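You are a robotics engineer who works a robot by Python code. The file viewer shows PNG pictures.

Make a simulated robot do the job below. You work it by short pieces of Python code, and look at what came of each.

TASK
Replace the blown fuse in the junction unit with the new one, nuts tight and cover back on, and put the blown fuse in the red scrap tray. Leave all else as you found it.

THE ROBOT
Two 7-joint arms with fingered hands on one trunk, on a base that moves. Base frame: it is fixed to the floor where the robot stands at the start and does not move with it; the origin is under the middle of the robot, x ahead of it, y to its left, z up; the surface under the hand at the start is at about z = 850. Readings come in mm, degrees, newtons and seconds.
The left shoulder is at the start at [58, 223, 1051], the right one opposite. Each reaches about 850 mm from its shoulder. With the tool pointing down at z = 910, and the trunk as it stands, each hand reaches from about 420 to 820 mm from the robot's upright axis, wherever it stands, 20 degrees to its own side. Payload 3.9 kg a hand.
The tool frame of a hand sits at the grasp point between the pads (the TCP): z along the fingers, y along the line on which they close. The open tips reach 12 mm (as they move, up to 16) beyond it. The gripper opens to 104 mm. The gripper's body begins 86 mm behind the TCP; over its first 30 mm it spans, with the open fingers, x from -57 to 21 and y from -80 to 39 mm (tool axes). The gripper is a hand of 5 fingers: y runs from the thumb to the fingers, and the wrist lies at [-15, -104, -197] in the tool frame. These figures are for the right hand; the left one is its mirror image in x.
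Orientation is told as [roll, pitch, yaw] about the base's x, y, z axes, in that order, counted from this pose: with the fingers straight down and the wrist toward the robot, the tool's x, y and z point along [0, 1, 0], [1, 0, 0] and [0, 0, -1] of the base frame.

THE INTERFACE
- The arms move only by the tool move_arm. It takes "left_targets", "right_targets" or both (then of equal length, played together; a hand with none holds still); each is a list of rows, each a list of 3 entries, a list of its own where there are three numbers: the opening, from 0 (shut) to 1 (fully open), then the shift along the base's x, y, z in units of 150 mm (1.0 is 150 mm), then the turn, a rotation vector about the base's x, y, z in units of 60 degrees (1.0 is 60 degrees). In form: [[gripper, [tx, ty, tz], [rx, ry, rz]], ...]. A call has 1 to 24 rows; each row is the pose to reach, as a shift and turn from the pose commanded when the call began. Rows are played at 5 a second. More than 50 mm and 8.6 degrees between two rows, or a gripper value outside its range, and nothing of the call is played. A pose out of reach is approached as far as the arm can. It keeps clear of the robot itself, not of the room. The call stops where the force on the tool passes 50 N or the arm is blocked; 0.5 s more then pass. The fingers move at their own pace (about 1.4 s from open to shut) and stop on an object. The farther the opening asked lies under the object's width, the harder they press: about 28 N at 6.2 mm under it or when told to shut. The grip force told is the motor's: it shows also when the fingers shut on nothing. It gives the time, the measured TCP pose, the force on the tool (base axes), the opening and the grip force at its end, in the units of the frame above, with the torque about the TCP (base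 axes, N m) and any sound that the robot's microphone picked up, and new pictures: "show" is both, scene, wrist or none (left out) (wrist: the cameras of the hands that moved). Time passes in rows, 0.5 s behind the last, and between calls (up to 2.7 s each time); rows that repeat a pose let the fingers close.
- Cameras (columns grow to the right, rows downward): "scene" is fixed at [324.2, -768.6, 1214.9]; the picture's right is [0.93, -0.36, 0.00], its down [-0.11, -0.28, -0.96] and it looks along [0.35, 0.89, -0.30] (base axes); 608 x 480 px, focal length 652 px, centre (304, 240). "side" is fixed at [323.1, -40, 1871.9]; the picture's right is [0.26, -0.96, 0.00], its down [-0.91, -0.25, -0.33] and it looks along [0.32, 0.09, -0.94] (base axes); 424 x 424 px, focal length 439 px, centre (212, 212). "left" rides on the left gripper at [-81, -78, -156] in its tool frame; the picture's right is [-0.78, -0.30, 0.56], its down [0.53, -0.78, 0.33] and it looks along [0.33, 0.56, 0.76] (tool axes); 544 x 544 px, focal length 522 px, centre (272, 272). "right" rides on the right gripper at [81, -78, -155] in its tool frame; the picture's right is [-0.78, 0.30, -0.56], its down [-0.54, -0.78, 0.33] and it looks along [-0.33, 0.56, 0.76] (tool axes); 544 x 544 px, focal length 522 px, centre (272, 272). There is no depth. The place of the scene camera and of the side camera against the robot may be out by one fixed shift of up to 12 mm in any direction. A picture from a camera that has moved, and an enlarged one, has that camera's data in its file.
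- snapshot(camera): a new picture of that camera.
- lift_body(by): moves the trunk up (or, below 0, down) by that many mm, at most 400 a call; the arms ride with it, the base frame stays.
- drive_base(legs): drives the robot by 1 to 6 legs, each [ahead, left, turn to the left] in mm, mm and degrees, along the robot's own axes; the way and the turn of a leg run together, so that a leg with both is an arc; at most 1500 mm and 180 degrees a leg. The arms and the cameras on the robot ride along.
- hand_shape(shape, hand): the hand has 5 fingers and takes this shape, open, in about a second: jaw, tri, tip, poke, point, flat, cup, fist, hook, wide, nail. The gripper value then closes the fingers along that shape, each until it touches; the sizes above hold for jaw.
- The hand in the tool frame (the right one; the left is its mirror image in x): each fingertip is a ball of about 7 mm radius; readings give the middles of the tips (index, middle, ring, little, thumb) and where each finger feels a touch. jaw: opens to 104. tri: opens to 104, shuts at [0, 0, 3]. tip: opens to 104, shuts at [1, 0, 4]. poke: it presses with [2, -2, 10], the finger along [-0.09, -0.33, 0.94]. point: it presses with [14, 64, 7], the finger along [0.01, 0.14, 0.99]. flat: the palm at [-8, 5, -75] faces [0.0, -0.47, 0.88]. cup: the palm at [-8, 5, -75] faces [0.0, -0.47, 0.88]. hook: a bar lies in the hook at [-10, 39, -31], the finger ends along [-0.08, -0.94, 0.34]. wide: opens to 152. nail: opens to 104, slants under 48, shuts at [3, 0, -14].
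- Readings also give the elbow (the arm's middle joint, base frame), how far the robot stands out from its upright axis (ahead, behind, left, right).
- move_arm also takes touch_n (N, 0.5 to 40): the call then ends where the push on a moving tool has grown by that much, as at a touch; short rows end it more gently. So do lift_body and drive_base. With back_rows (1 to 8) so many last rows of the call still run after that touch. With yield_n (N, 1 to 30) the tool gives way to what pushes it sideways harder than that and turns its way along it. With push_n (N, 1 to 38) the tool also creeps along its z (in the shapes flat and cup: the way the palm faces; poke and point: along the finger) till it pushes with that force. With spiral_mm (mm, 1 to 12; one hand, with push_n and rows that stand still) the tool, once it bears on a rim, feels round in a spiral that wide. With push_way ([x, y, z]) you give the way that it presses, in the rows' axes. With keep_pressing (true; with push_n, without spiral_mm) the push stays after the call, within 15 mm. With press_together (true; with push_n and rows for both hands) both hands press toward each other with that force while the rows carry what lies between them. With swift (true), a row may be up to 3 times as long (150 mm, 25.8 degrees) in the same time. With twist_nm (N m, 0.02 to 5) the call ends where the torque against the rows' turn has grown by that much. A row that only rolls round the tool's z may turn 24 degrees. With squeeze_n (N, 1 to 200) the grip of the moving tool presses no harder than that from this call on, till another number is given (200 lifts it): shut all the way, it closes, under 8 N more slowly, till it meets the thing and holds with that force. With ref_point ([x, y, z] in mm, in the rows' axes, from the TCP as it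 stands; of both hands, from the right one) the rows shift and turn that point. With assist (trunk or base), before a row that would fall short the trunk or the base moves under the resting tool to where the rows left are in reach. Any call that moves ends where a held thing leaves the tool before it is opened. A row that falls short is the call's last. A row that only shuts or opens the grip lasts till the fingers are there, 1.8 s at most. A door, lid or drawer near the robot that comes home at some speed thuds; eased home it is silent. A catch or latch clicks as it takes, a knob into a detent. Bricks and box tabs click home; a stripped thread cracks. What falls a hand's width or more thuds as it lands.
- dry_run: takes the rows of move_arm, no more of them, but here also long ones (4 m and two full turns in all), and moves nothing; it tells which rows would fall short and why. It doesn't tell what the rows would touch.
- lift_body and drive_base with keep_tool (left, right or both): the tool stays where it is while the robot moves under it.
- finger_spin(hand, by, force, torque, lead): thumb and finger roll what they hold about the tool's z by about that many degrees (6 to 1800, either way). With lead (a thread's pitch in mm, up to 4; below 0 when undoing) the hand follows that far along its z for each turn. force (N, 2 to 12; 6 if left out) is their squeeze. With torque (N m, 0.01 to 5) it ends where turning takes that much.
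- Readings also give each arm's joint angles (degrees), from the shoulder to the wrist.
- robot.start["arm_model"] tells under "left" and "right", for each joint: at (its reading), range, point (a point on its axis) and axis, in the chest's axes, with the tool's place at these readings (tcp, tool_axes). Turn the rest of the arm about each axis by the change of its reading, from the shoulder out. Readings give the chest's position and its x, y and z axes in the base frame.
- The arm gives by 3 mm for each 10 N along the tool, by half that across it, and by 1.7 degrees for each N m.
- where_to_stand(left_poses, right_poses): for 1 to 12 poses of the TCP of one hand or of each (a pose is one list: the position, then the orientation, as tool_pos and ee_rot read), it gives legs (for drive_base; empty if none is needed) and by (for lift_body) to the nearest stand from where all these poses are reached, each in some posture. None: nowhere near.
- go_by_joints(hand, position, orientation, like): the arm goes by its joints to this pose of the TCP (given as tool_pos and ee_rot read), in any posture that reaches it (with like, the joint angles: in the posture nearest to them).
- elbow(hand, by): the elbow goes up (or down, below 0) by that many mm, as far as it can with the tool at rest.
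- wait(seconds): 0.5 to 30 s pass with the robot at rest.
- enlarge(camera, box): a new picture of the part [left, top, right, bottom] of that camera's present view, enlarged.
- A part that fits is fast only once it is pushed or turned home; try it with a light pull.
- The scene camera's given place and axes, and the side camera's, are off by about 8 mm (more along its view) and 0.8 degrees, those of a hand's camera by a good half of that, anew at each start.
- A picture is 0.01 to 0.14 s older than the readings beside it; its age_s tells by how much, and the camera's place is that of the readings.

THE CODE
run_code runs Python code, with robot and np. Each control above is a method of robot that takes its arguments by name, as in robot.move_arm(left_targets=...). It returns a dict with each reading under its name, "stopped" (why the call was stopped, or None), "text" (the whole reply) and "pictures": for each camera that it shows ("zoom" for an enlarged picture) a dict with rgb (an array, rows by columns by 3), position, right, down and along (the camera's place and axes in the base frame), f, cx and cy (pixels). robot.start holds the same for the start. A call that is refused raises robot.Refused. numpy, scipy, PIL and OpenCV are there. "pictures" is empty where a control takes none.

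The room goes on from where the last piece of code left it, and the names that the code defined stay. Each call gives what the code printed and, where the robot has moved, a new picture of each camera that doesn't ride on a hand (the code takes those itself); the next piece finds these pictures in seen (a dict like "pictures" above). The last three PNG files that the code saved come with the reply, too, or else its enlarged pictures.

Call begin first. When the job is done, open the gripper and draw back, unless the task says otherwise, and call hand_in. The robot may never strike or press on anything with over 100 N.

Request:
begin()

```text
The code runs in /workdir/runs/start0.
t: 0.0
left_tool_pos: [380.2, 299.3, 1072.6]
left_ee_rot: [0.1, 0.1, 0.0]
left_wrist_force: [0.4, -1.0, 0.2]
left_moment: [-0.02, 0.01, 0.01]
left_grip_width: 103.8
left_grasp_force: 0.1
left_shape: jaw
left_fingertips: [[-5.7, 57.4, 3.2], [11.1, 59.0, 3.9], [28.1, 59.8, -0.4], [43.5, 57.2, -18.3], [-0.4, -58.7, 2.0]]
left_joint angles: [95.5, 65.5, -31.6, 126.3, 88.3, -115.2, 52.1]
left_elbow: [204.9, 516.3, 1055.4]
right_tool_pos: [554.3, -138.5, 1038.8]
right_ee_rot: [0.0, 0.2, 0.0]
right_wrist_force: [-0.3, 0.5, 0.1]
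right_moment: [0.02, 0.0, 0.02]
right_grip_width: 103.7
right_grasp_force: 0.0
right_shape: jaw
right_fingertips: [[6.5, 58.9, 3.6], [-11.2, 59.1, 3.9], [-27.4, 59.7, 0.6], [-43.0, 57.0, -19.0], [0.0, -59.6, 1.9]]
right_joint angles: [103.0, 33.3, -59.5, 99.5, -116.3, 103.5, -124.5]
right_elbow: [338.5, -389.3, 1078.5]
trunk travel left (down, up): [-175.0, 216.0]
robot x, y, heading: [1.1, 0.3, -0.0]
stands out: [631.0, 424.0, 596.0, 465.0]
chest position: [19.6, 0.3, 1056.2]
chest axes: [[0.9857, -0.0001, -0.1682], [0.0, 1.0, -0.0008], [0.1682, 0.0008, 0.9857]]
at 0 s; pictures: scene, side
```

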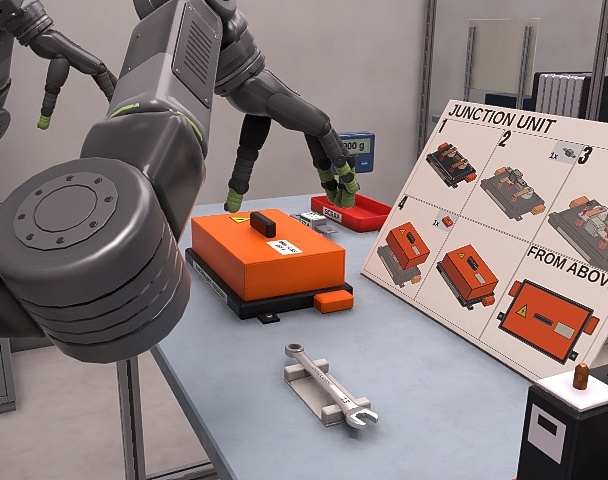

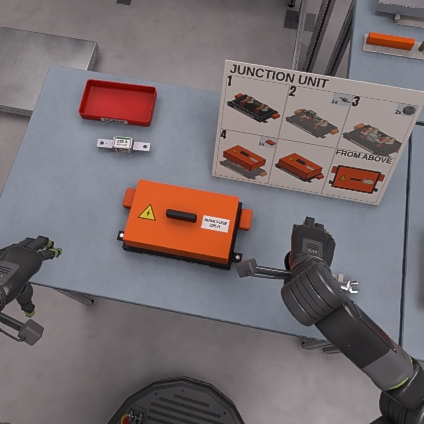

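```python
print(robot.start.keys())
from PIL import Image
def sv(p,name):
    Image.fromarray(p['rgb']).save(name)
r=robot.enlarge(camera='side',box=[205,50,424,215]); sv(r['pictures']['zoom'],'a.png')
r=robot.enlarge(camera='side',box=[70,70,270,280]); sv(r['pictures']['zoom'],'b.png')
r=robot.enlarge(camera='scene',box=[360,90,608,390]); sv(r['pictures']['zoom'],'c.png')
print(r['text'])
print({k:v for k,v in r['pictures']['zoom'].items() if k!='rgb'}, r['pictures']['zoom']['rgb'].shape)
print(robot.start['arm_model'])
```

```text
dict_keys(['stopped', 'text', 't', 'left_tool_pos', 'left_ee_rot', 'left_wrist_force', 'left_moment', 'left_grip_width', 'left_grasp_force', 'left_shape', 'left_fingertips', 'left_joint angles', 'left_elbow', 'right_tool_pos', 'right_ee_rot', 'right_wrist_force', 'right_moment', 'right_grip_width', 'right_grasp_force', 'right_shape', 'right_fingertips', 'right_joint angles', 'right_elbow', 'trunk travel left (down, up)', 'robot x, y, heading', 'stands out', 'chest position', 'chest axes', 'pictures', 'arm_model'])
1.60 times; it has an f, cx and cy of its own
{'position': array([ 324.2, -768.6, 1214.9]), 'right': array([ 0.9324, -0.3613,  0.    ]), 'down': array([-0.1067, -0.2753, -0.9554]), 'along': array([ 0.3452,  0.8908, -0.2953]), 'f': 1043.9, 'cx': 121.6, 'cy': 240.0, 'age_s': 0.04} (480, 608, 3)
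{'left': {'at': [95.47, 65.48, -31.59, 126.27, 88.33, -115.21, 52.06], 'range': [[-66.0, 170.0], [-23.0, 147.0], [-147.0, 147.0], [2.0, 144.0], [-164.0, 164.0], [-115.0, 115.0], [-172.0, 172.0]], 'point': [[38.1, 152.7, 0.5], [38.1, 222.2, 0.6], [78.7, 311.6, 4.6], [181.2, 515.9, 31.9], [199.4, 458.9, 110.5], [214.1, 312.0, 253.7], [254.1, 312.0, 216.0]], 'axis': [[0.0001, -1.0, -0.0008], [-0.0971, -0.0008, 0.9953], [-0.413, -0.9098, -0.041], [0.8222, -0.3531, -0.4464], [-0.0715, 0.7141, -0.6964], [-0.5405, -0.6145, -0.5747], [-0.7281, -0.0008, 0.6855]], 'slides': [False, False, False, False, False, False, False], 'tcp': [350.4, 297.2, 76.9], 'tool_axes': [[-0.0002, 1.0, 0.0009], [0.9856, 0.0001, 0.1689], [0.1689, 0.0009, -0.9856]]}, 'right': {'at': [102.98, 33.34, -59.52, 99.52, -116.26, 103.53, -124.53], 'range': [[-66.0, 170.0], [-23.0, 147.0], [-147.0, 147.0], [2.0, 144.0], [-164.0, 164.0], [-115.0, 115.0], [-172.0, 172.0]], 'point': [[38.1, -154.4, 0.3], [38.1, -223.9, 0.2], [118.1, -277.9, 18.7], [311.7, -389.6, 74.0], [348.9, -320.6, 134.1], [391.5, -156.0, 249.8], [431.6, -156.0, 212.1]], 'axis': [[0.0001, -1.0, -0.0008], [0.2262, 0.0008, -0.9741], [0.8138, -0.5497, 0.1886], [-0.4664, -0.4244, 0.7761], [0.2073, 0.8005, 0.5623], [-0.5649, 0.5672, -0.5993], [0.728, 0.0007, -0.6855]], 'slides': [False, False, False, False, False, False, False], 'tcp': [527.8, -140.8, 73.0], 'tool_axes': [[-0.0002, 1.0, 0.0009], [0.9856, 0.0, 0.1689], [0.1689, 0.0009, -0.9856]]}}
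at 0 s; pictures: a.png, b.png, c.png
```

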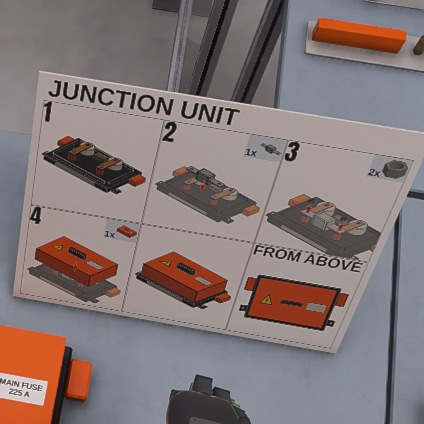

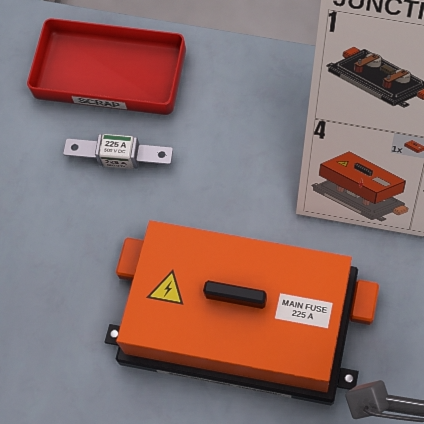

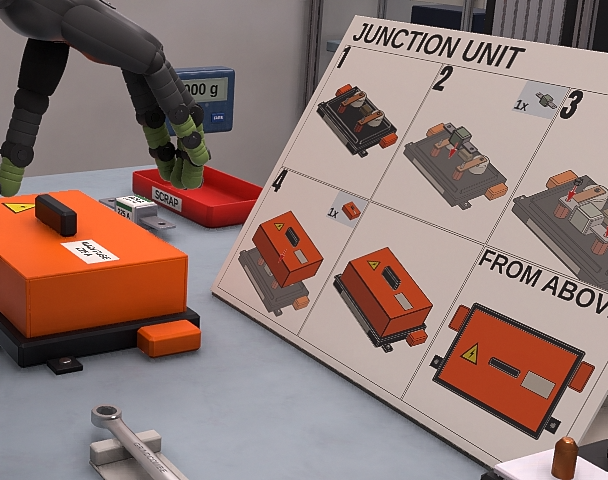

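```python
r=robot.enlarge(camera='side',box=[280,75,424,175]); sv(r['pictures']['zoom'],'a.png')
r=robot.enlarge(camera='scene',box=[270,330,400,440]); sv(r['pictures']['zoom'],'b.png')
L=robot.snapshot(camera='left')['pictures']['left'];R=robot.snapshot(camera='right')['pictures']['right']
Image.fromarray(np.hstack([L['rgb'],R['rgb']])).save('c.png')
for p in (L,R): print({k:v for k,v in p.items() if k!='rgb'})
```

```text
{'position': array([ 302.8,  217.2, 1227.3]), 'right': array([-0.2964, -0.7763, -0.5565]), 'down': array([-0.7774,  0.5345, -0.3316]), 'along': array([ 0.5548,  0.3343, -0.7619]), 'f': 522.2, 'cx': 272.0, 'cy': 272.0, 'age_s': 0.031}
{'position': array([ 478.1,  -57.4, 1194.9]), 'right': array([ 0.2973, -0.7755,  0.557 ]), 'down': array([-0.7774, -0.5354, -0.3304]), 'along': array([ 0.5544, -0.3347, -0.7621]), 'f': 522.2, 'cx': 272.0, 'cy': 272.0, 'age_s': 0.035}
at 0 s; pictures: a.png, b.png, c.png
```

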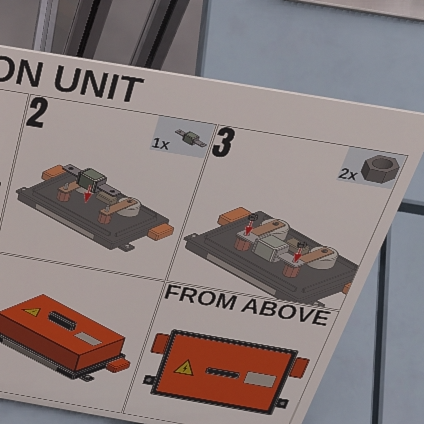

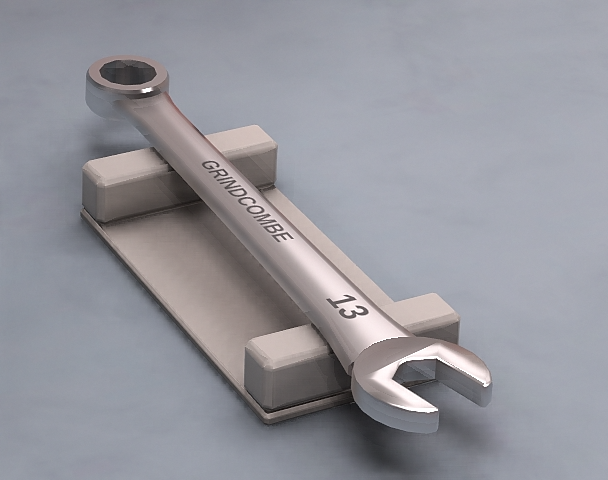

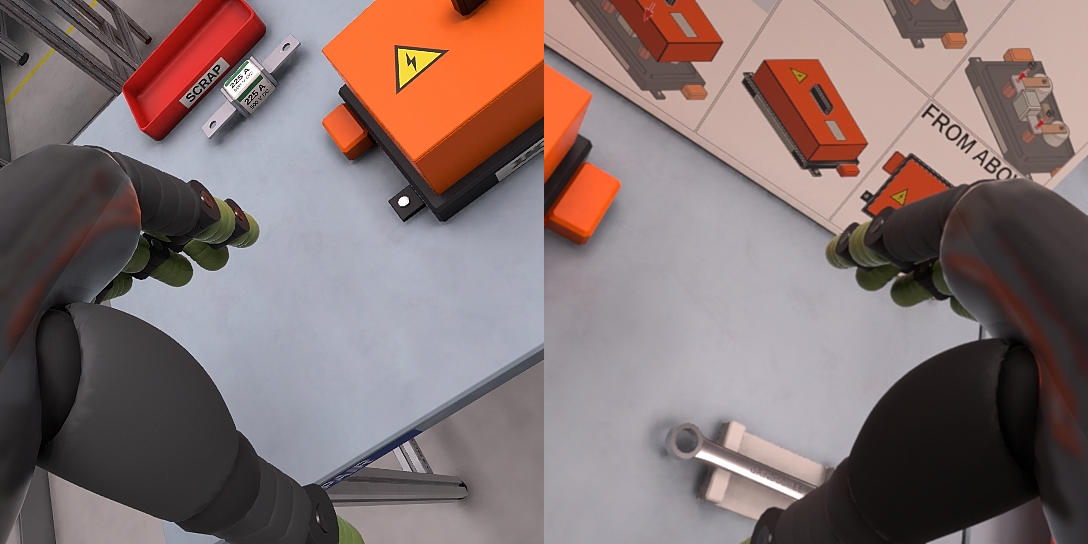

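```python
import cv2, pickle
from scipy.spatial.transform import Rotation as Rot
np.set_printoptions(precision=1,suppress=True,linewidth=150)
def ray(p,u,v):
    d=np.array(p['along'])+np.array(p['right'])*(u-p['cx'])/p['f']+np.array(p['down'])*(v-p['cy'])/p['f']
    return np.array(p['position'],float),d/np.linalg.norm(d)
def onz(p,u,v,z):
    o,d=ray(p,u,v); return o+d*(z-o[2])/d[2]
def proj(p,X):
    X=np.array(X,float)-p['position']; z=X@p['along']
    return np.stack([p['cx']+p['f']*(X@p['right'])/z,p['cy']+p['f']*(X@p['down'])/z],-1)
def tri(obs):
    A=np.zeros((3,3));b=np.zeros(3)
    for p,u,v in obs:
        o,d=ray(p,u,v);M=np.eye(3)-np.outer(d,d);A+=M;b+=M@o
    X=np.linalg.solve(A,b)
    return X,[np.round(proj(p,X)-[u,v],1) for p,u,v in obs]
S0=robot.snapshot(camera='side')['pictures']['side'];C0=robot.snapshot(camera='scene')['pictures']['scene']
L0,R0=L,R
print('ring',tri([(C0,297,347),(R0,686-544,438)]))
print('screw L',tri([(S0,121.5,236),(L0,404,201)]))
print('screw R',tri([(S0,238,257),(C0,269,317)]))
print('fuse holeL',tri([(S0,101.5,143),(L0,214,125)]))
print('fuse holeR',tri([(S0,145.5,146.5),(L0,287,46.5)]))
print('cover corner near L',tri([(S0,123.5,235),(L0,413,162)]))
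print('cover corner far L',tri([(S0,138,179),(L0,322,50)]))
print('cover corner near R',tri([(S0,229.5,252),(C0,244,264)]))
print('cover corner far R',tri([(S0,239,196),(C0,345,251)]))
for u,v in [(80,78),(158,87),(80,117),(152,126),(53,66),(10,281),(400,345),(212,176),(380,206),(345,283)]:
    print(u,v,onz(S0,u,v,850))
```

```text
ring (array([ 551.8, -153.5,  887.2]), [array([-2. ,  0.7]), array([ 2.7, -3.4])])
screw L (array([550.4, 245.6, 865.6]), [array([0.3, 0.3]), array([-1.1,  0.1])])
screw R (array([566.8, -33.2, 873.8]), [array([-1.1,  2.2]), array([ 4.3, -1.2])])
fuse holeL (array([767.4, 373.1, 877.9]), [array([0.1, 0.1]), array([-0.3,  0.1])])
fuse holeR (array([787.1, 261.9, 878.9]), [array([0., 0.]), array([-0.1,  0.1])])
cover corner near L (array([540.8, 224.8, 916.7]), [array([1.2, 1.2]), array([-5.4,  0.4])])
cover corner far L (array([674.8, 233.2, 935.7]), [array([0.7, 0.5]), array([-2.3,  0.6])])
cover corner near R (array([548.3, -12. , 943.5]), [array([-2.5,  5.3]), array([ 9.5, -2.8])])
cover corner far R (array([688.5,  -0.1, 939.3]), [array([-1.5,  2.4]), array([ 4.4, -1.6])])
80 78 [954.7 512.3 850. ]
158 87 [983.8 295.1 850. ]
80 117 [838.3 467.5 850. ]
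152 126 [863.2 273.3 850. ]
53 66 [972.1 599.7 850. ]
10 281 [381.6 466.2 850. ]
400 345 [ 479.3 -432.   850. ]
212 176 [765.5  81.4 850. ]
380 206 [ 797.4 -342.2  850. ]
345 283 [ 584.4 -290.5  850. ]
at 0 s; pictures: none, as the robot has not moved
```

```python
import datetime
RB=np.array([[0,1,0],[1,0,0],[0,0,-1.]]).T
def Rof(rpy): return Rot.from_euler('xyz',rpy,degrees=True).as_matrix()@RB
def rpyof(Rm): return Rot.from_matrix(Rm@RB.T).as_euler('xyz',degrees=True)
ST={'r':robot.start}
GR={'left':1.0,'right':1.0}
def upd(r): ST['r']=r; return r
def pos(h): return np.array(ST['r'][h+'_tool_pos'],float)
def rot(h): return Rof(ST['r'][h+'_ee_rot'])
def rep(h,r=None):
    r=r or ST['r']
    print(h,'t',r['t'],'pos',r[h+'_tool_pos'],'rot',r[h+'_ee_rot'],'F',r[h+'_wrist_force'],'M',r[h+'_moment'],'w',r[h+'_grip_width'],'g',r[h+'_grasp_force'],'stop',r['stopped'])
def rows_for(d,rv,g,step=40,astep=7.5,hold=0,nmin=1):
    d=np.array(d,float);rv=np.array(rv,float)
    n=max(nmin,int(np.ceil(max(np.linalg.norm(d)/step,np.linalg.norm(rv)/astep))))
    rows=[[g,list(d*(i+1)/n/150),list(rv*(i+1)/n/60)] for i in range(n)]
    return rows+[rows[-1]]*hold
def rel(h,d=(0,0,0),rv=(0,0,0),g=None,step=40,astep=7.5,hold=0,quiet=False,nmin=1,**kw):
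    if g is not None: GR[h]=g
    rows=rows_for(d,rv,GR[h],step,astep,hold,nmin)
    if len(rows)>24:
        k=int(np.ceil(len(rows)/22))
        for i in range(k):
            r=rel(h,np.array(d)/k,np.array(rv)/k,g,step,astep,hold if i==k-1 else 0,quiet or i<k-1,**kw)
            if r['stopped']: 
                rep(h);break
        return r
    r=upd(robot.move_arm(**{h+'_targets':rows},**kw))
    if not quiet or r['stopped']: rep(h)
    return r
def goto(h,p=None,rpy=None,Rm=None,**kw):
    d=np.zeros(3) if p is None else np.array(p,float)-pos(h)
    if rpy is not None: Rm=Rof(rpy)
    rv=np.zeros(3) if Rm is None else np.degrees(Rot.from_matrix(Rm@rot(h).T).as_rotvec())
    return rel(h,d,rv,**kw)
def dry(h,p,rpy=None,Rm=None):
    d=np.array(p,float)-pos(h)
    if rpy is not None: Rm=Rof(rpy)
    rv=np.zeros(3) if Rm is None else np.degrees(Rot.from_matrix(Rm@rot(h).T).as_rotvec())
    r=robot.dry_run(**{h+'_targets':[[GR[h],list(d/150),list(rv/60)]]})
    print(r['text']);return r
PIC={}
def snap(h,name,save=True):
    p=robot.snapshot(camera=h)['pictures'][h]
    if h in('left','right'):
        p['tp']=pos(h);p['tR']=rot(h);p['h']=h
    PIC[name]=p
    if save: sv(p,name+'.png')
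    return p
def zoom(h,box,name,save=True):
    p=robot.enlarge(camera=h,box=[int(b) for b in box])['pictures']['zoom']
    if h in('left','right'):
        p['tp']=pos(h);p['tR']=rot(h);p['h']=h
    PIC[name]=p
    if save: sv(p,name+'.png')
    return p
for n,p,h in (('L0',L0,'left'),('R0',R0,'right')):
    p['tp']=pos(h);p['tR']=rot(h);p['h']=h;PIC[n]=p
dry('right',[520,0,1130],[0,0,30])
```

```text
every row is in reach
right fingertips at the last pose, as now bent (base frame): [[566.0, 33.0, 1128.0], [576.0, 19.0, 1127.0], [584.0, 4.0, 1131.0], [590.0, -10.0, 1150.0], [468.0, -31.0, 1129.0]]
at 0 s; pictures: scene, side
```

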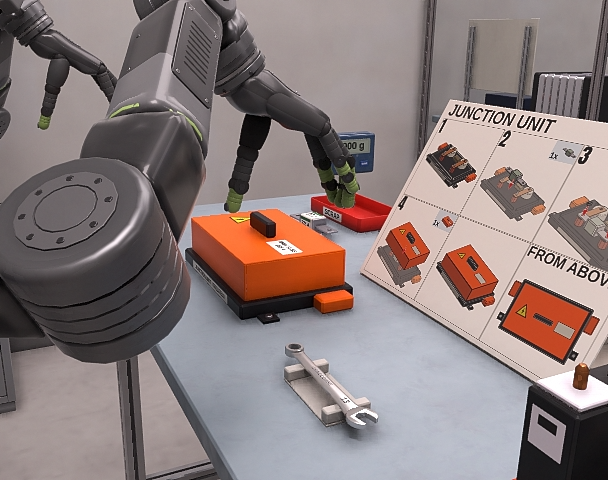

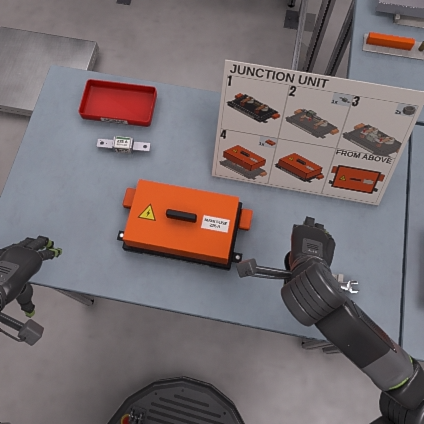

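```python
goto('right',[510,-170,1040],[0,0,0]); snap('right','R1')
goto('right',[500,-20,1080],[0,0,30]); snap('right','R2')
goto('right',[540,60,1060],[0,0,30]); snap('right','R3')
```

```text
right t 0.9 pos [510.3, -169.4, 1038.3] rot [0.0, 0.0, 0.0] F [1.2, 0.4, -1.1] M [-0.01, -0.01, 0.03] w 103.8 g 0.0 stop None
right t 3.0 pos [499.1, -21.5, 1080.4] rot [0.2, -0.2, 30.1] F [0.2, 0.4, 0.7] M [-0.02, -0.01, -0.01] w 103.8 g 0.2 stop None
right t 4.2 pos [542.2, 61.9, 1061.9] rot [-0.1, 0.2, 30.0] F [-0.5, -0.3, 0.0] M [0.02, 0.01, -0.03] w 103.8 g 0.0 stop None
at 4 s; pictures: scene, side, R1.png, R2.png, R3.png
```

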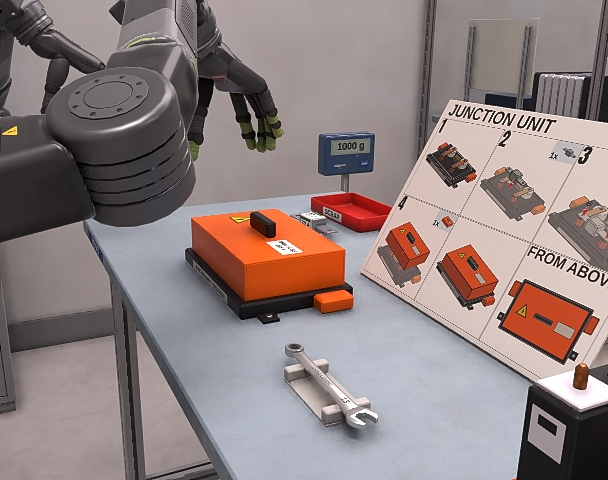

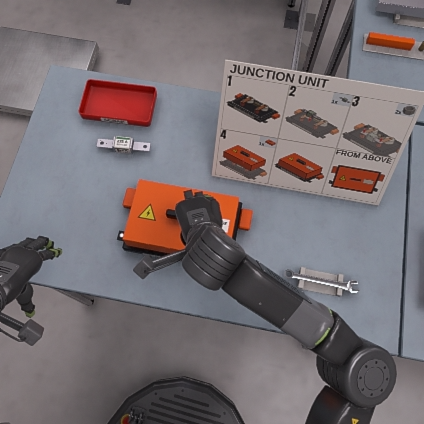

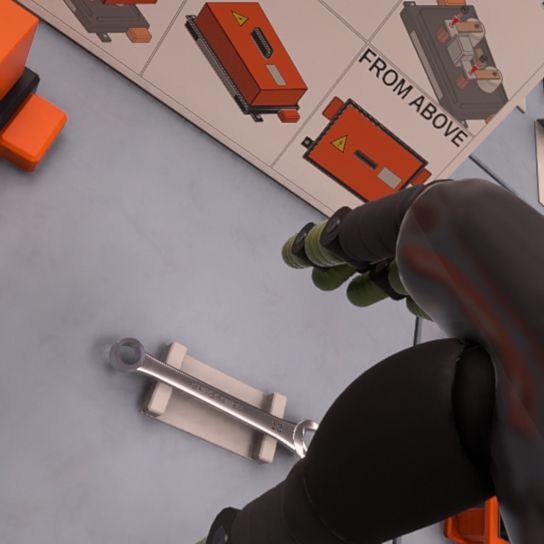

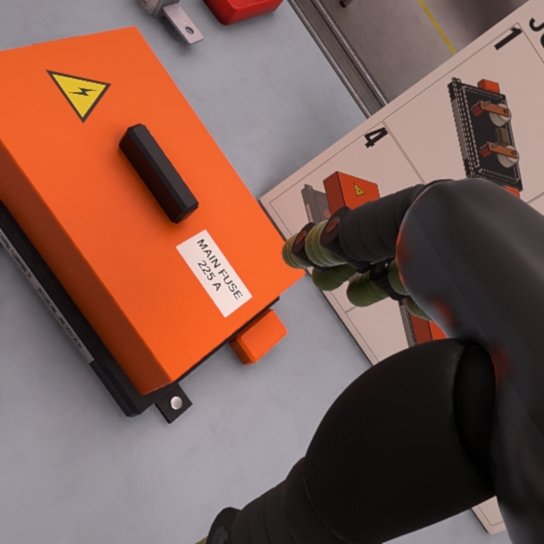

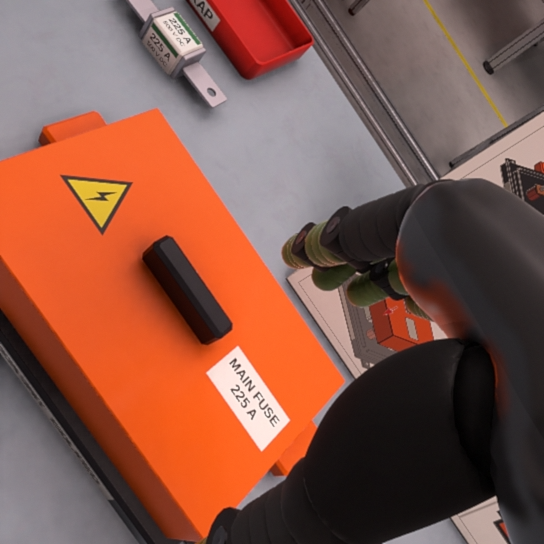

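```python
goto('left',[400,420,1090],[0,0,0])
goto('right',[520,0,1060],[0,0,0]); snap('right','R4',False)
goto('right',[520,50,1030],[0,0,60]); snap('right','R5',False)
goto('right',[540,30,1010],[0,0,25]); snap('right','R6',False)
goto('right',[500,30,1080],[10,10,45]); snap('right','R7',False)
def sheet(names,fn,cols=2):
    ims=[PIC[n]['rgb'] for n in names]
    while len(ims)%cols: ims.append(np.zeros_like(ims[0]))
    Image.fromarray(np.vstack([np.hstack(ims[i:i+cols]) for i in range(0,len(ims),cols)])).save(fn)
sheet(['R4','R5','R6','R7'],'a.png')
```

```text
left t 5.6 pos [399.8, 420.6, 1090.0] rot [0.0, 0.1, 0.0] F [-0.1, -0.4, 0.0] M [-0.01, 0.02, 0.03] w 103.8 g 0.1 stop None
right t 7.1 pos [516.6, -2.8, 1060.2] rot [0.0, -0.4, -0.3] F [0.0, 0.0, -0.3] M [-0.01, 0.01, 0.02] w 103.8 g 0.1 stop None
right t 9.5 pos [520.1, 50.8, 1030.4] rot [-0.2, -0.1, 60.2] F [0.7, 0.3, -0.4] M [-0.01, 0.01, 0.04] w 103.8 g 0.0 stop None
right t 10.9 pos [541.3, 29.9, 1009.3] rot [0.2, 0.3, 24.9] F [0.6, -1.3, 1.0] M [0.03, 0.02, -0.02] w 103.8 g 0.0 stop None
right t 12.2 pos [498.5, 29.8, 1081.5] rot [9.9, 10.1, 45.1] F [-0.4, -0.6, -0.1] M [-0.03, -0.01, -0.01] w 103.8 g 0.1 stop None
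at 12 s; pictures: scene, side, a.png
```

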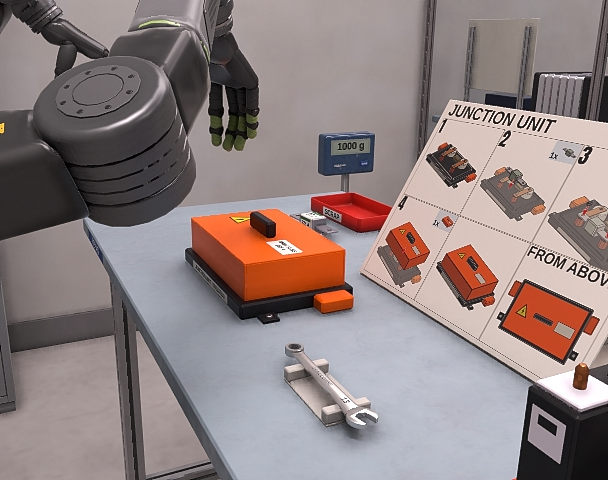

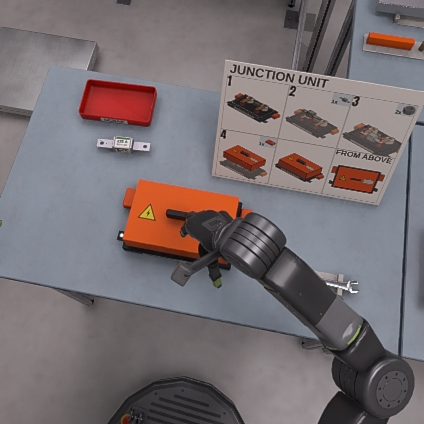

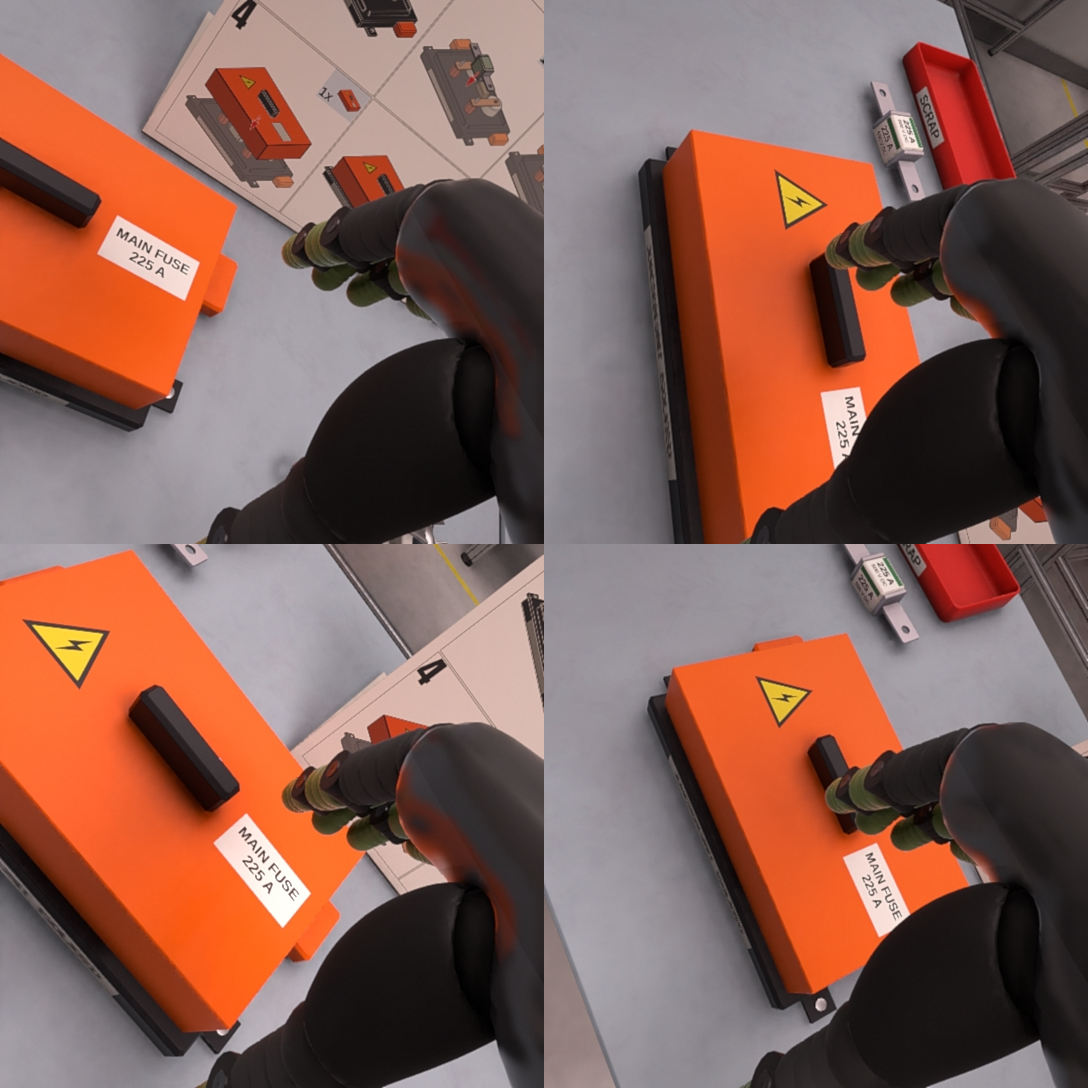

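```python
goto('right',[420,60,1000],[0,0,45]); snap('right','R8')
p=PIC['R8']; c=proj(p,[535,110,880]);print(c)
zoom('right',[c[0]-150,c[1]-150,c[0]+150,c[1]+150],'b')
zoom('scene',[488,340,608,480],'c')
```

```text
right t 13.5 pos [419.7, 59.3, 998.4] rot [-0.1, -0.1, 45.0] F [0.6, -0.3, -0.5] M [0.01, 0.0, -0.01] w 103.8 g 0.0 stop None
[278.3 284.3]
at 13 s; pictures: scene, side, R8.png, b.png, c.png
```

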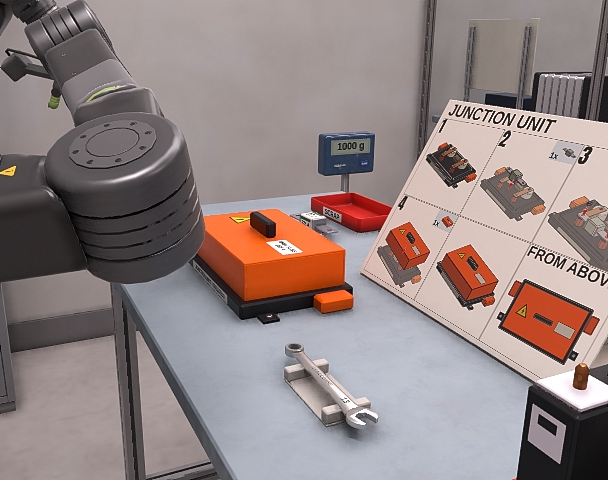

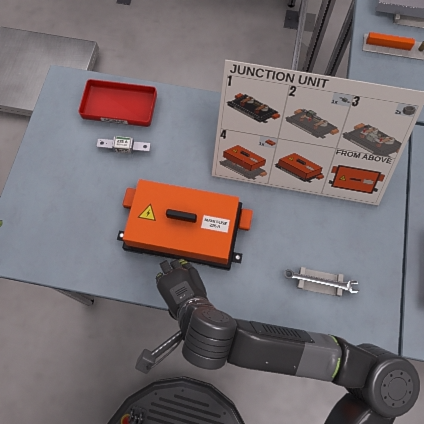

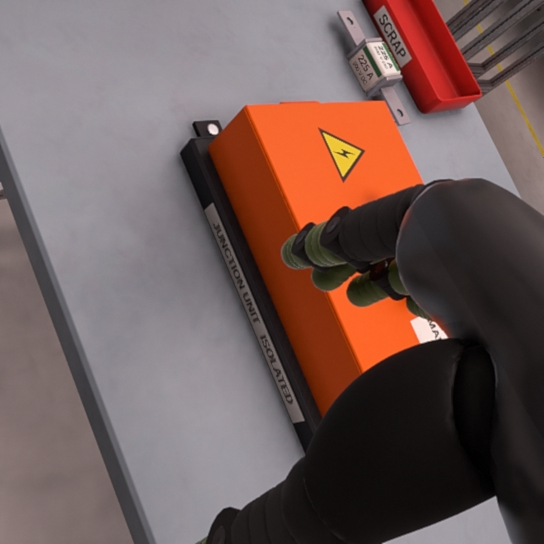

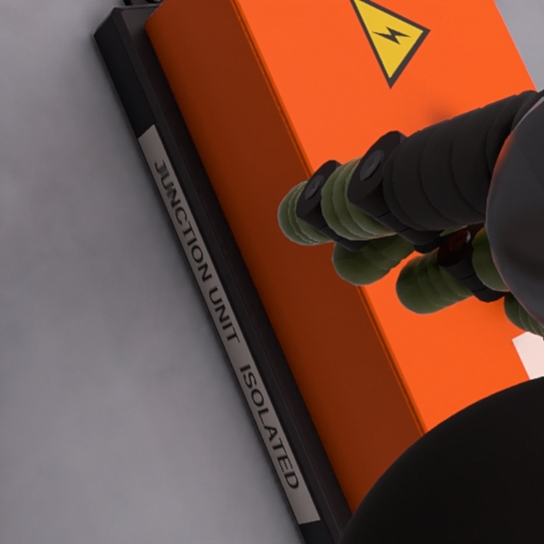

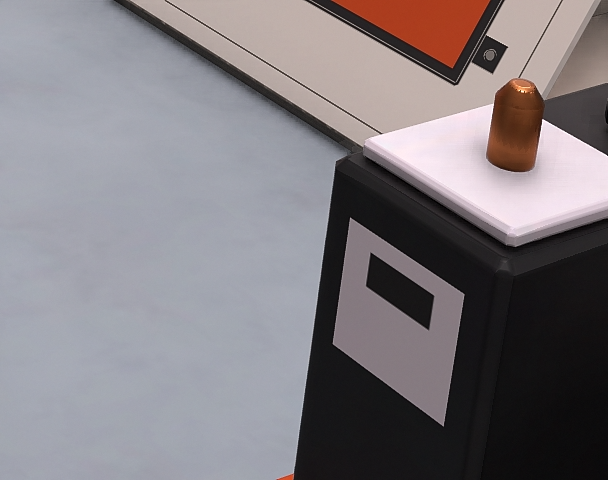

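```python
from scipy.optimize import least_squares
OBS={
'R2':dict(t1=(46,70),t2=(111,84),t3=(82,123),l1=(176,247),l2=(205,230),l3=(252,296),l4=(225,317),cFL=(135,26),cFR=(305,273),cNR=(177,381),sR=(176,403),hR=(189,31)),
'R3':dict(t1=(60,175),t2=(133,182),t3=(102,235),l1=(206,373),l2=(238,346),l3=(290,420),l4=(262,451),cFL=(158,109),cFR=(345,381),hR=(211,92)),
'R4':dict(l1=(97,254),l2=(117,215),l3=(200,262),l4=(184,300),cFR=(236,207),cNR=(166,398)),
'R5':dict(t1=(231,170),t2=(282,204),t3=(244,228),cNL=(148,130),cFL=(328,163),l1=(277,392),l2=(316,387),hL=(339,93),hR=(371,189)),
'R6':dict(t1=(23,76),t2=(110,87),t3=(79,144),l1=(213,299),l2=(246,270),l3=(311,351),l4=(282,383),cFL=(132,6),cNR=(229,485),hR=(188,7)),
'R7':dict(t1=(211,132),t2=(268,146),t3=(235,183),l1=(299,313),l2=(332,299),l4=(335,393),cNL=(128,125),cFL=(302,89),sR=(277,460),hR=(361,87)),
'R8':dict(t1=(318,127),t2=(365,150),t3=(343,182),cNL=(246,105),sL=(213,129),hL=(349,21),hR=(400,113)),
}
CAL={'right':np.zeros(6),'left':np.zeros(6),'side':np.zeros(6),'scene':np.zeros(6)}
def corr(p,c):
    # c: shift (camera axes) and rotvec (deg, camera axes)
    M=np.array([p['right'],p['down'],p['along']]).T
    M2=M@Rot.from_rotvec(np.radians(c[3:])).as_matrix()
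    q=dict(p);q['position']=np.array(p['position'])+M@c[:3];q['right'],q['down'],q['along']=M2.T
    return q
def cam(n):
    p=PIC[n];return corr(p,CAL[p['h']])
def bundle(OBS,cams,verbose=True):
    names=sorted({k for o in OBS.values() for k in o if sum(k in oo for oo in OBS.values())>=2})
    X0=np.array([tri([(cam(n),*o[k]) for n,o in OBS.items() if k in o])[0] for k in names])
    ims=list(OBS)
    def res(x,show=False):
        C={h:x[6*i:6*i+6] for i,h in enumerate(cams)};o0=6*len(cams)
        E=x[o0:o0+6*len(ims)].reshape(-1,6);X=x[o0+6*len(ims):].reshape(-1,3)
        out=[]
        for j,n in enumerate(ims):
            h=PIC[n]['h'];q=corr(corr(PIC[n],C.get(h,CAL[h])),E[j])
            ks=[k for k in OBS[n] if k in names]
            e=proj(q,X[[names.index(k) for k in ks]])-np.array([OBS[n][k] for k in ks])
            e=e/(max(1,PIC[n]['f']/1000))
            if show: print(n,'rms',np.sqrt((e**2).mean()).round(2),'max',ks[np.abs(e).max(1).argmax()],np.abs(e).max().round(1),np.round(E[j],2).tolist())
            out.append(e.ravel()/0.7)
            out.append(E[j]/np.array([.3,.3,.3,.08,.08,.08]))
        for h in cams: out.append(C[h]/(np.array([3,3,3,.4,.4,.4])*(1 if h in('left','right') else 2.5)))
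        return np.concatenate(out)
    x0=np.concatenate([CAL[h] for h in cams]+[np.zeros(6*len(ims)),X0.ravel()])
    s=least_squares(res,x0,loss='soft_l1',f_scale=2)
    res(s.x,verbose)
    cov=np.linalg.inv(s.jac.T@s.jac);sd=np.sqrt(np.diag(cov))
    for i,h in enumerate(cams):
        CAL[h]=s.x[6*i:6*i+6];print(h,np.round(CAL[h],2).tolist(),'sd',np.round(sd[6*i:6*i+6],2).tolist())
    o=6*len(cams)+6*len(ims)
    P={k:s.x[o+3*i:o+3*i+3] for i,k in enumerate(names)}
    if verbose:
        for i,k in enumerate(names): print(k,P[k],sd[o+3*i:o+3*i+3])
    return P
P=bundle(OBS,['right'])
```

```text
R2 rms 1.04 max cNR 4.9 [-0.18, 0.15, -0.12, -0.06, -0.09, -0.01]
R3 rms 0.42 max hR 1.0 [-0.04, -0.29, -0.02, 0.06, -0.02, 0.04]
R4 rms 0.7 max cNR 1.5 [0.22, 0.01, 0.14, 0.0, 0.1, -0.04]
R5 rms 0.71 max t2 2.2 [0.1, -0.03, -0.01, 0.01, 0.03, 0.01]
R6 rms 0.59 max hR 1.7 [-0.18, -0.11, -0.08, 0.1, -0.03, -0.02]
R7 rms 0.37 max hR 0.8 [0.01, 0.19, 0.09, -0.07, 0.01, 0.03]
R8 rms 0.29 max hR 0.5 [0.09, 0.03, 0.03, -0.02, 0.02, -0.01]
right [1.87, -4.35, 2.38, 0.32, 0.34, 0.21] sd [1.69, 1.72, 1.89, 0.23, 0.22, 0.22]
cFL [672.5 230.7 933.5] [2.5 2.3 3.4]
cFR [690.7  -4.4 930.1] [2.6 1.5 3.6]
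cNL [527.2 223.  930.1] [1.5 1.6 2.6]
cNR [542.2 -13.7 932. ] [1.2 1.1 3.1]
hL [775.1 376.6 868.6] [5.4 4.7 4.7]
hR [787.3 262.  872.4] [3.4 2.8 3.9]
l1 [597.9  60.9 930.4] [1.3 1.1 2.9]
l2 [628.3  62.7 929.7] [1.6 1.2 2.9]
l3 [630.7   3.1 932.3] [1.8 1.3 3.2]
l4 [602.    1.2 930.5] [1.3 1.2 3. ]
sR [571.4 -36.  857. ] [3.1 1.6 7.2]
t1 [584.5 207.5 930.5] [1.5 1.6 2.7]
t2 [625.1 188.8 930.3] [1.6 1.6 2.8]
t3 [587.1 164.9 931. ] [1.4 1.4 2.7]
at 13 s; pictures: none, as the robot has not moved
```

```python
goto('right',[430,0,1060],[0,0,30])
goto('right',[500,-230,1060],[0,0,10]); snap('right','R9',False)
goto('left',[450,420,1080],[0,0,0]); snap('left','L1',False)
goto('left',[500,230,1080],[0,0,-30]); snap('left','L2',False)
goto('left',[520,200,1040],[0,0,0]); snap('left','L3',False)
goto('left',[520,170,1030],[0,0,-55]); snap('left','L4',False)
goto('left',[560,170,1010],[0,0,-20]); snap('left','L5',False)
sheet(['L2','L3','L4','L5'],'a.png');sheet(['R9','L1'],'b.png')
```

```text
right t 14.5 pos [430.4, 0.3, 1060.8] rot [0.2, 0.0, 30.0] F [-0.7, 0.2, -0.5] M [0.0, 0.02, 0.01] w 103.8 g 0.2 stop None
right t 16.5 pos [500.1, -227.9, 1059.5] rot [0.0, -0.1, 10.1] F [0.1, -0.5, -0.2] M [-0.03, -0.01, 0.01] w 103.8 g 0.1 stop None
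left t 17.4 pos [450.3, 419.7, 1079.9] rot [0.1, -0.1, 0.0] F [0.7, -0.4, -0.2] M [-0.02, -0.01, -0.02] w 103.8 g 0.1 stop None
left t 19.1 pos [502.0, 226.8, 1080.7] rot [0.1, 0.1, -30.1] F [0.6, -0.3, 0.6] M [-0.02, 0.01, -0.05] w 103.8 g 0.1 stop None
left t 21.5 pos [519.0, 200.7, 1041.6] rot [-0.3, -0.1, 0.2] F [1.7, 0.0, 0.6] M [-0.02, 0.03, 0.01] w 103.8 g 0.1 stop None
left t 23.5 pos [520.3, 170.0, 1031.8] rot [0.1, 0.0, -55.1] F [-0.1, 0.1, 0.5] M [-0.01, 0.04, 0.01] w 103.8 g 0.1 stop None
left t 25.0 pos [560.2, 171.1, 1010.5] rot [-0.3, 0.2, -20.3] F [0.4, 0.6, 0.3] M [0.04, -0.01, 0.0] w 103.8 g 0.1 stop None
at 25 s; pictures: scene, side, a.png, b.png
```

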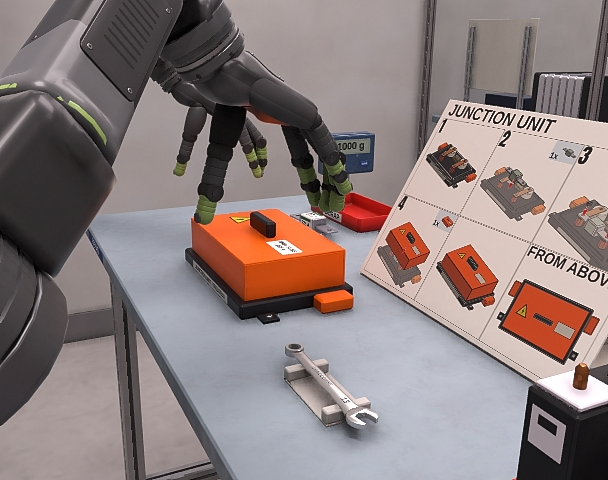

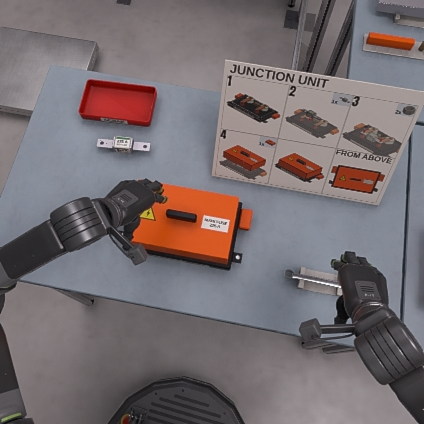

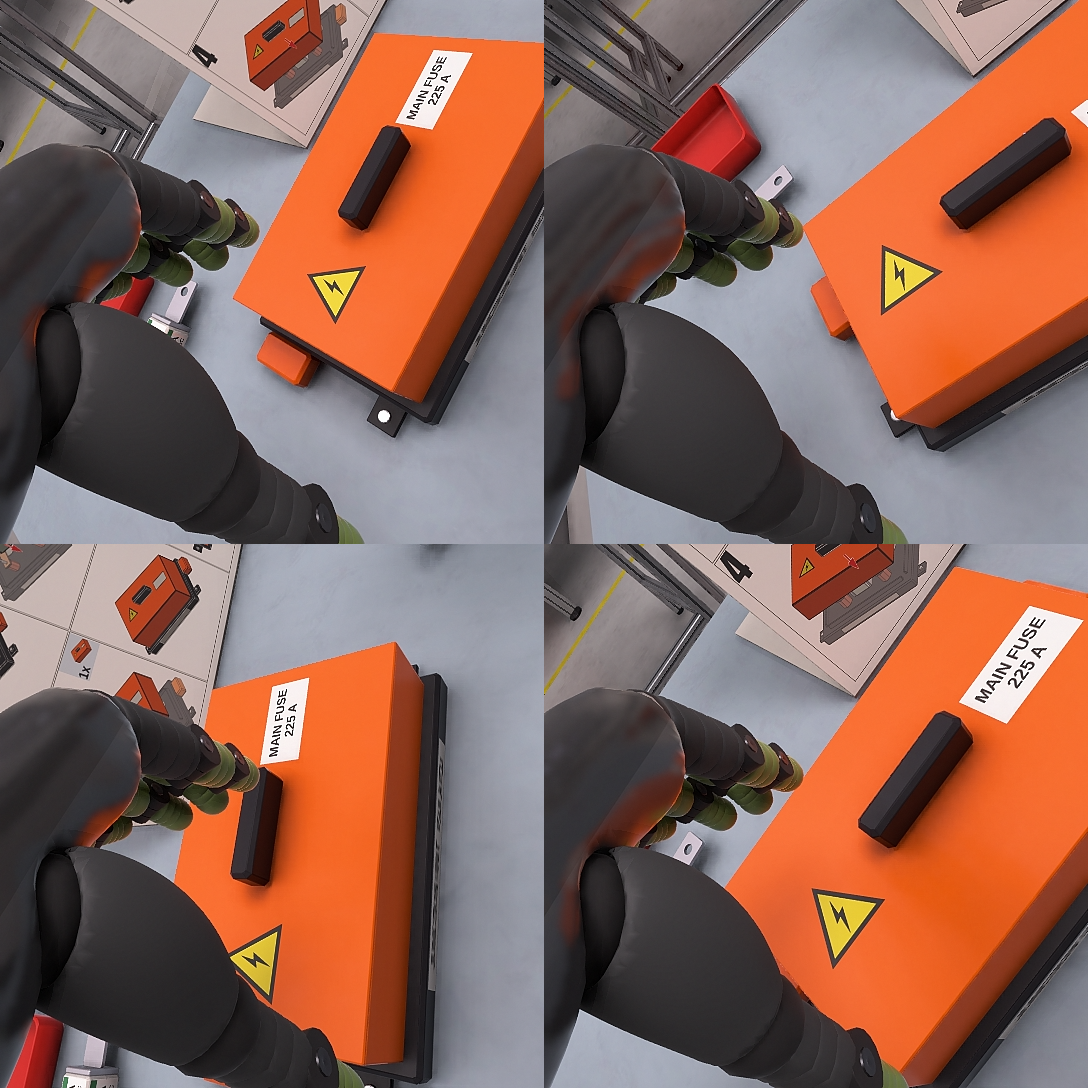

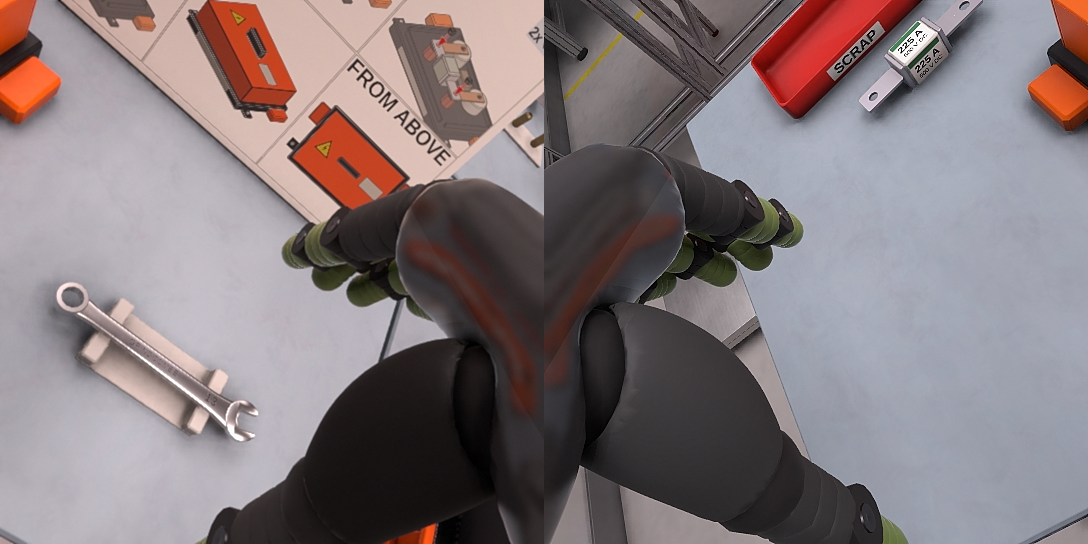

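```python
S0['h']='side';C0['h']='scene';PIC['S0']=S0;PIC['C0']=C0
OBS.update({
'L0':dict(t1=(396,94),t2=(394,45),t3=(448,49),cFL=(322,50),sL=(404,201),hL=(214,125),hR=(287,46.5)),
'L1':dict(hL=(330,97),hR=(421,5)),
'L2':dict(t1=(335,323),t2=(307,275),t3=(365,266),l1=(433,129),l2=(396,124),l3=(434,50),l4=(472,53),cFL=(233,298),cFR=(374,33),cNL=(392,392),sL=(384,415),hR=(187,292)),
'L3':dict(t1=(338,313),t2=(339,245),t3=(398,272),l2=(529,112),cFL=(258,224),cNL=(356,417),hR=(233,181)),
'L4':dict(t1=(272,459),t3=(282,381),l1=(298,216),l3=(273,141),l4=(309,134),cFR=(213,145),cNR=(395,98),cNL=(362,520)),
'L5':dict(t1=(289,423),t2=(267,344),t3=(341,355),l1=(462,180),l2=(415,158),l3=(489,62),l4=(539,76),cFR=(408,23),hR=(144,305)),
})
OBS['R2']['cNR']=(176,379)
del OBS['R2']['cNR']
OBS['R0']=dict(ring=(142,438));OBS['R1']=dict(ring=(128,353));OBS['R9']=dict(ring=(72,296))
P=bundle(OBS,['right','left'])
```

```text
R2 rms 0.3 max l1 0.7 [-0.15, 0.11, 0.0, -0.05, -0.08, -0.04]
R3 rms 0.51 max cFL 1.3 [0.03, -0.21, -0.2, 0.06, -0.0, 0.05]
R4 rms 0.84 max cNR 1.9 [0.3, -0.13, 0.16, 0.06, 0.17, -0.01]
R5 rms 0.78 max t2 2.4 [-0.03, 0.05, -0.01, -0.02, -0.03, -0.02]
R6 rms 0.52 max hR 1.4 [-0.09, -0.17, -0.02, 0.12, 0.01, 0.01]
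R7 rms 0.48 max hR 1.2 [-0.07, 0.26, 0.06, -0.09, -0.01, 0.05]
R8 rms 0.42 max t3 0.9 [0.06, 0.06, 0.04, -0.04, 0.0, -0.04]
L0 rms 0.41 max t3 0.9 [-0.01, 0.03, 0.01, -0.02, -0.04, 0.01]
L1 rms 0.26 max hL 0.4 [0.04, -0.04, -0.02, 0.03, 0.03, 0.02]
L2 rms 0.66 max cNL 1.9 [-0.14, -0.33, 0.07, 0.17, -0.12, 0.01]
L3 rms 1.12 max hR 2.0 [-0.46, 0.0, 0.13, -0.02, -0.08, -0.01]
L4 rms 0.56 max cFR 1.0 [0.16, 0.11, -0.14, -0.08, 0.06, -0.0]
L5 rms 0.95 max cFR 2.5 [0.33, 0.17, -0.0, -0.04, 0.29, -0.01]
R0 rms 0.38 max ring 0.4 [-0.11, 0.12, -0.06, -0.06, -0.05, 0.0]
R1 rms 0.39 max ring 0.5 [0.03, -0.15, 0.03, 0.07, 0.02, 0.01]
R9 rms 0.21 max ring 0.3 [0.07, 0.04, 0.03, -0.02, 0.03, -0.01]
right [2.54, -1.72, 2.69, 0.48, 0.44, 0.29] sd [1.38, 1.19, 1.63, 0.17, 0.16, 0.14]
left [-2.08, -1.18, 6.49, 0.0, 0.43, 0.55] sd [1.41, 1.18, 1.64, 0.17, 0.17, 0.14]
cFL [676.5 231.  930.3] [1.2 1.1 2.3]
cFR [689.7  -5.9 932.3] [1.6 1.1 2.6]
cNL [528.1 221.4 929.4] [0.8 0.8 2.2]
cNR [541.7 -15.  932.9] [1.  1.1 2.8]
hL [772.1 372.  871.4] [2.1 1.5 2.8]
hR [788.8 260.6 872.6] [1.7 1.3 2.6]
l1 [597.3  58.8 931.9] [0.8 0.8 2.2]
l2 [627.4  60.5 931.2] [1.  0.8 2.3]
l3 [629.3   1.3 933.9] [1.2 1.  2.4]
l4 [600.7  -0.4 933. ] [0.9 0.9 2.3]
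ring [ 558.5 -158.4  876.6] [1.2 0.9 3.4]
sL [551.  245.4 863.2] [1.2 0.9 2.5]
sR [571.5 -37.5 858.3] [2.9 1.4 6.9]
t1 [585.  205.3 930.8] [0.8 0.8 2.1]
t2 [625.5 186.6 930.8] [0.9 0.9 2.2]
t3 [586.9 162.3 932.2] [0.8 0.8 2.1]
at 25 s; pictures: none, as the robot has not moved
```

```python
def T(*a): 
    X,e=tri([(cam(n),u,v) for n,u,v in a]);print(X,[x.tolist() for x in e]);return X
T(('R6',188,195),('L5',367,227))
T(('R6',148,145),('L5',326,282))
T(('R6',230,245),('L5',409,172))
for u,v in [(140,130),(215,330),(260,470),(500,540),(543,518)]: print(onz(cam('L1'),u,v,852))
for u,v in [(0,125),(155,540)]: print(onz(cam('R8'),u,v,852))
print('board',onz(cam('L2'),307,148,852),onz(cam('R4'),143,131,852),onz(cam('R9'),300,222,852))
T(('L2',307,148),('R4',143,131),('R3',287,277),('L5',310,152))
dry('left',[609,108,945],[0,0,3.5]);dry('left',[560,390,930],[0,0,3.5]);dry('left',[560,390,930],[0,0,-60])
```

```text
[603.3 107.2 960.9] [[2.8, -1.0], [1.8, 2.6]]
[604.5 139.  956.8] [[2.7, -0.8], [1.6, 2.5]]
[606.3  75.6 959.7] [[1.3, -0.5], [0.9, 1.3]]
[978.6 609.8 852. ]
[636.8 585.2 852. ]
[495.2 581.7 852. ]
[386.2 429.3 852. ]
[388.3 399.8 852. ]
[404.3 254.9 852. ]
[420.3  -2.7 852. ]
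board [763.5  75.1 852. ] [765.2  76.4 852. ] [ 779.9 -270.2  852. ]
[760.2  76.8 858.5] [[-1.9, -1.0], [0.0, -0.9], [-0.3, 0.0], [2.9, 1.2]]
every row is in reach
left fingertips at the last pose, as now bent (base frame): [[667.0, 105.0, 940.0], [667.0, 122.0, 939.0], [667.0, 139.0, 943.0], [663.0, 153.0, 963.0], [550.0, 103.0, 941.0]]
every row is in reach
left fingertips at the last pose, as now bent (base frame): [[618.0, 387.0, 925.0], [618.0, 404.0, 924.0], [618.0, 421.0, 928.0], [614.0, 435.0, 948.0], [501.0, 385.0, 926.0]]
every row is in reach
left fingertips at the last pose, as now bent (base frame): [[584.0, 336.0, 925.0], [599.0, 343.0, 924.0], [614.0, 351.0, 928.0], [626.0, 361.0, 948.0], [530.0, 440.0, 926.0]]
at 25 s; pictures: scene, side
```

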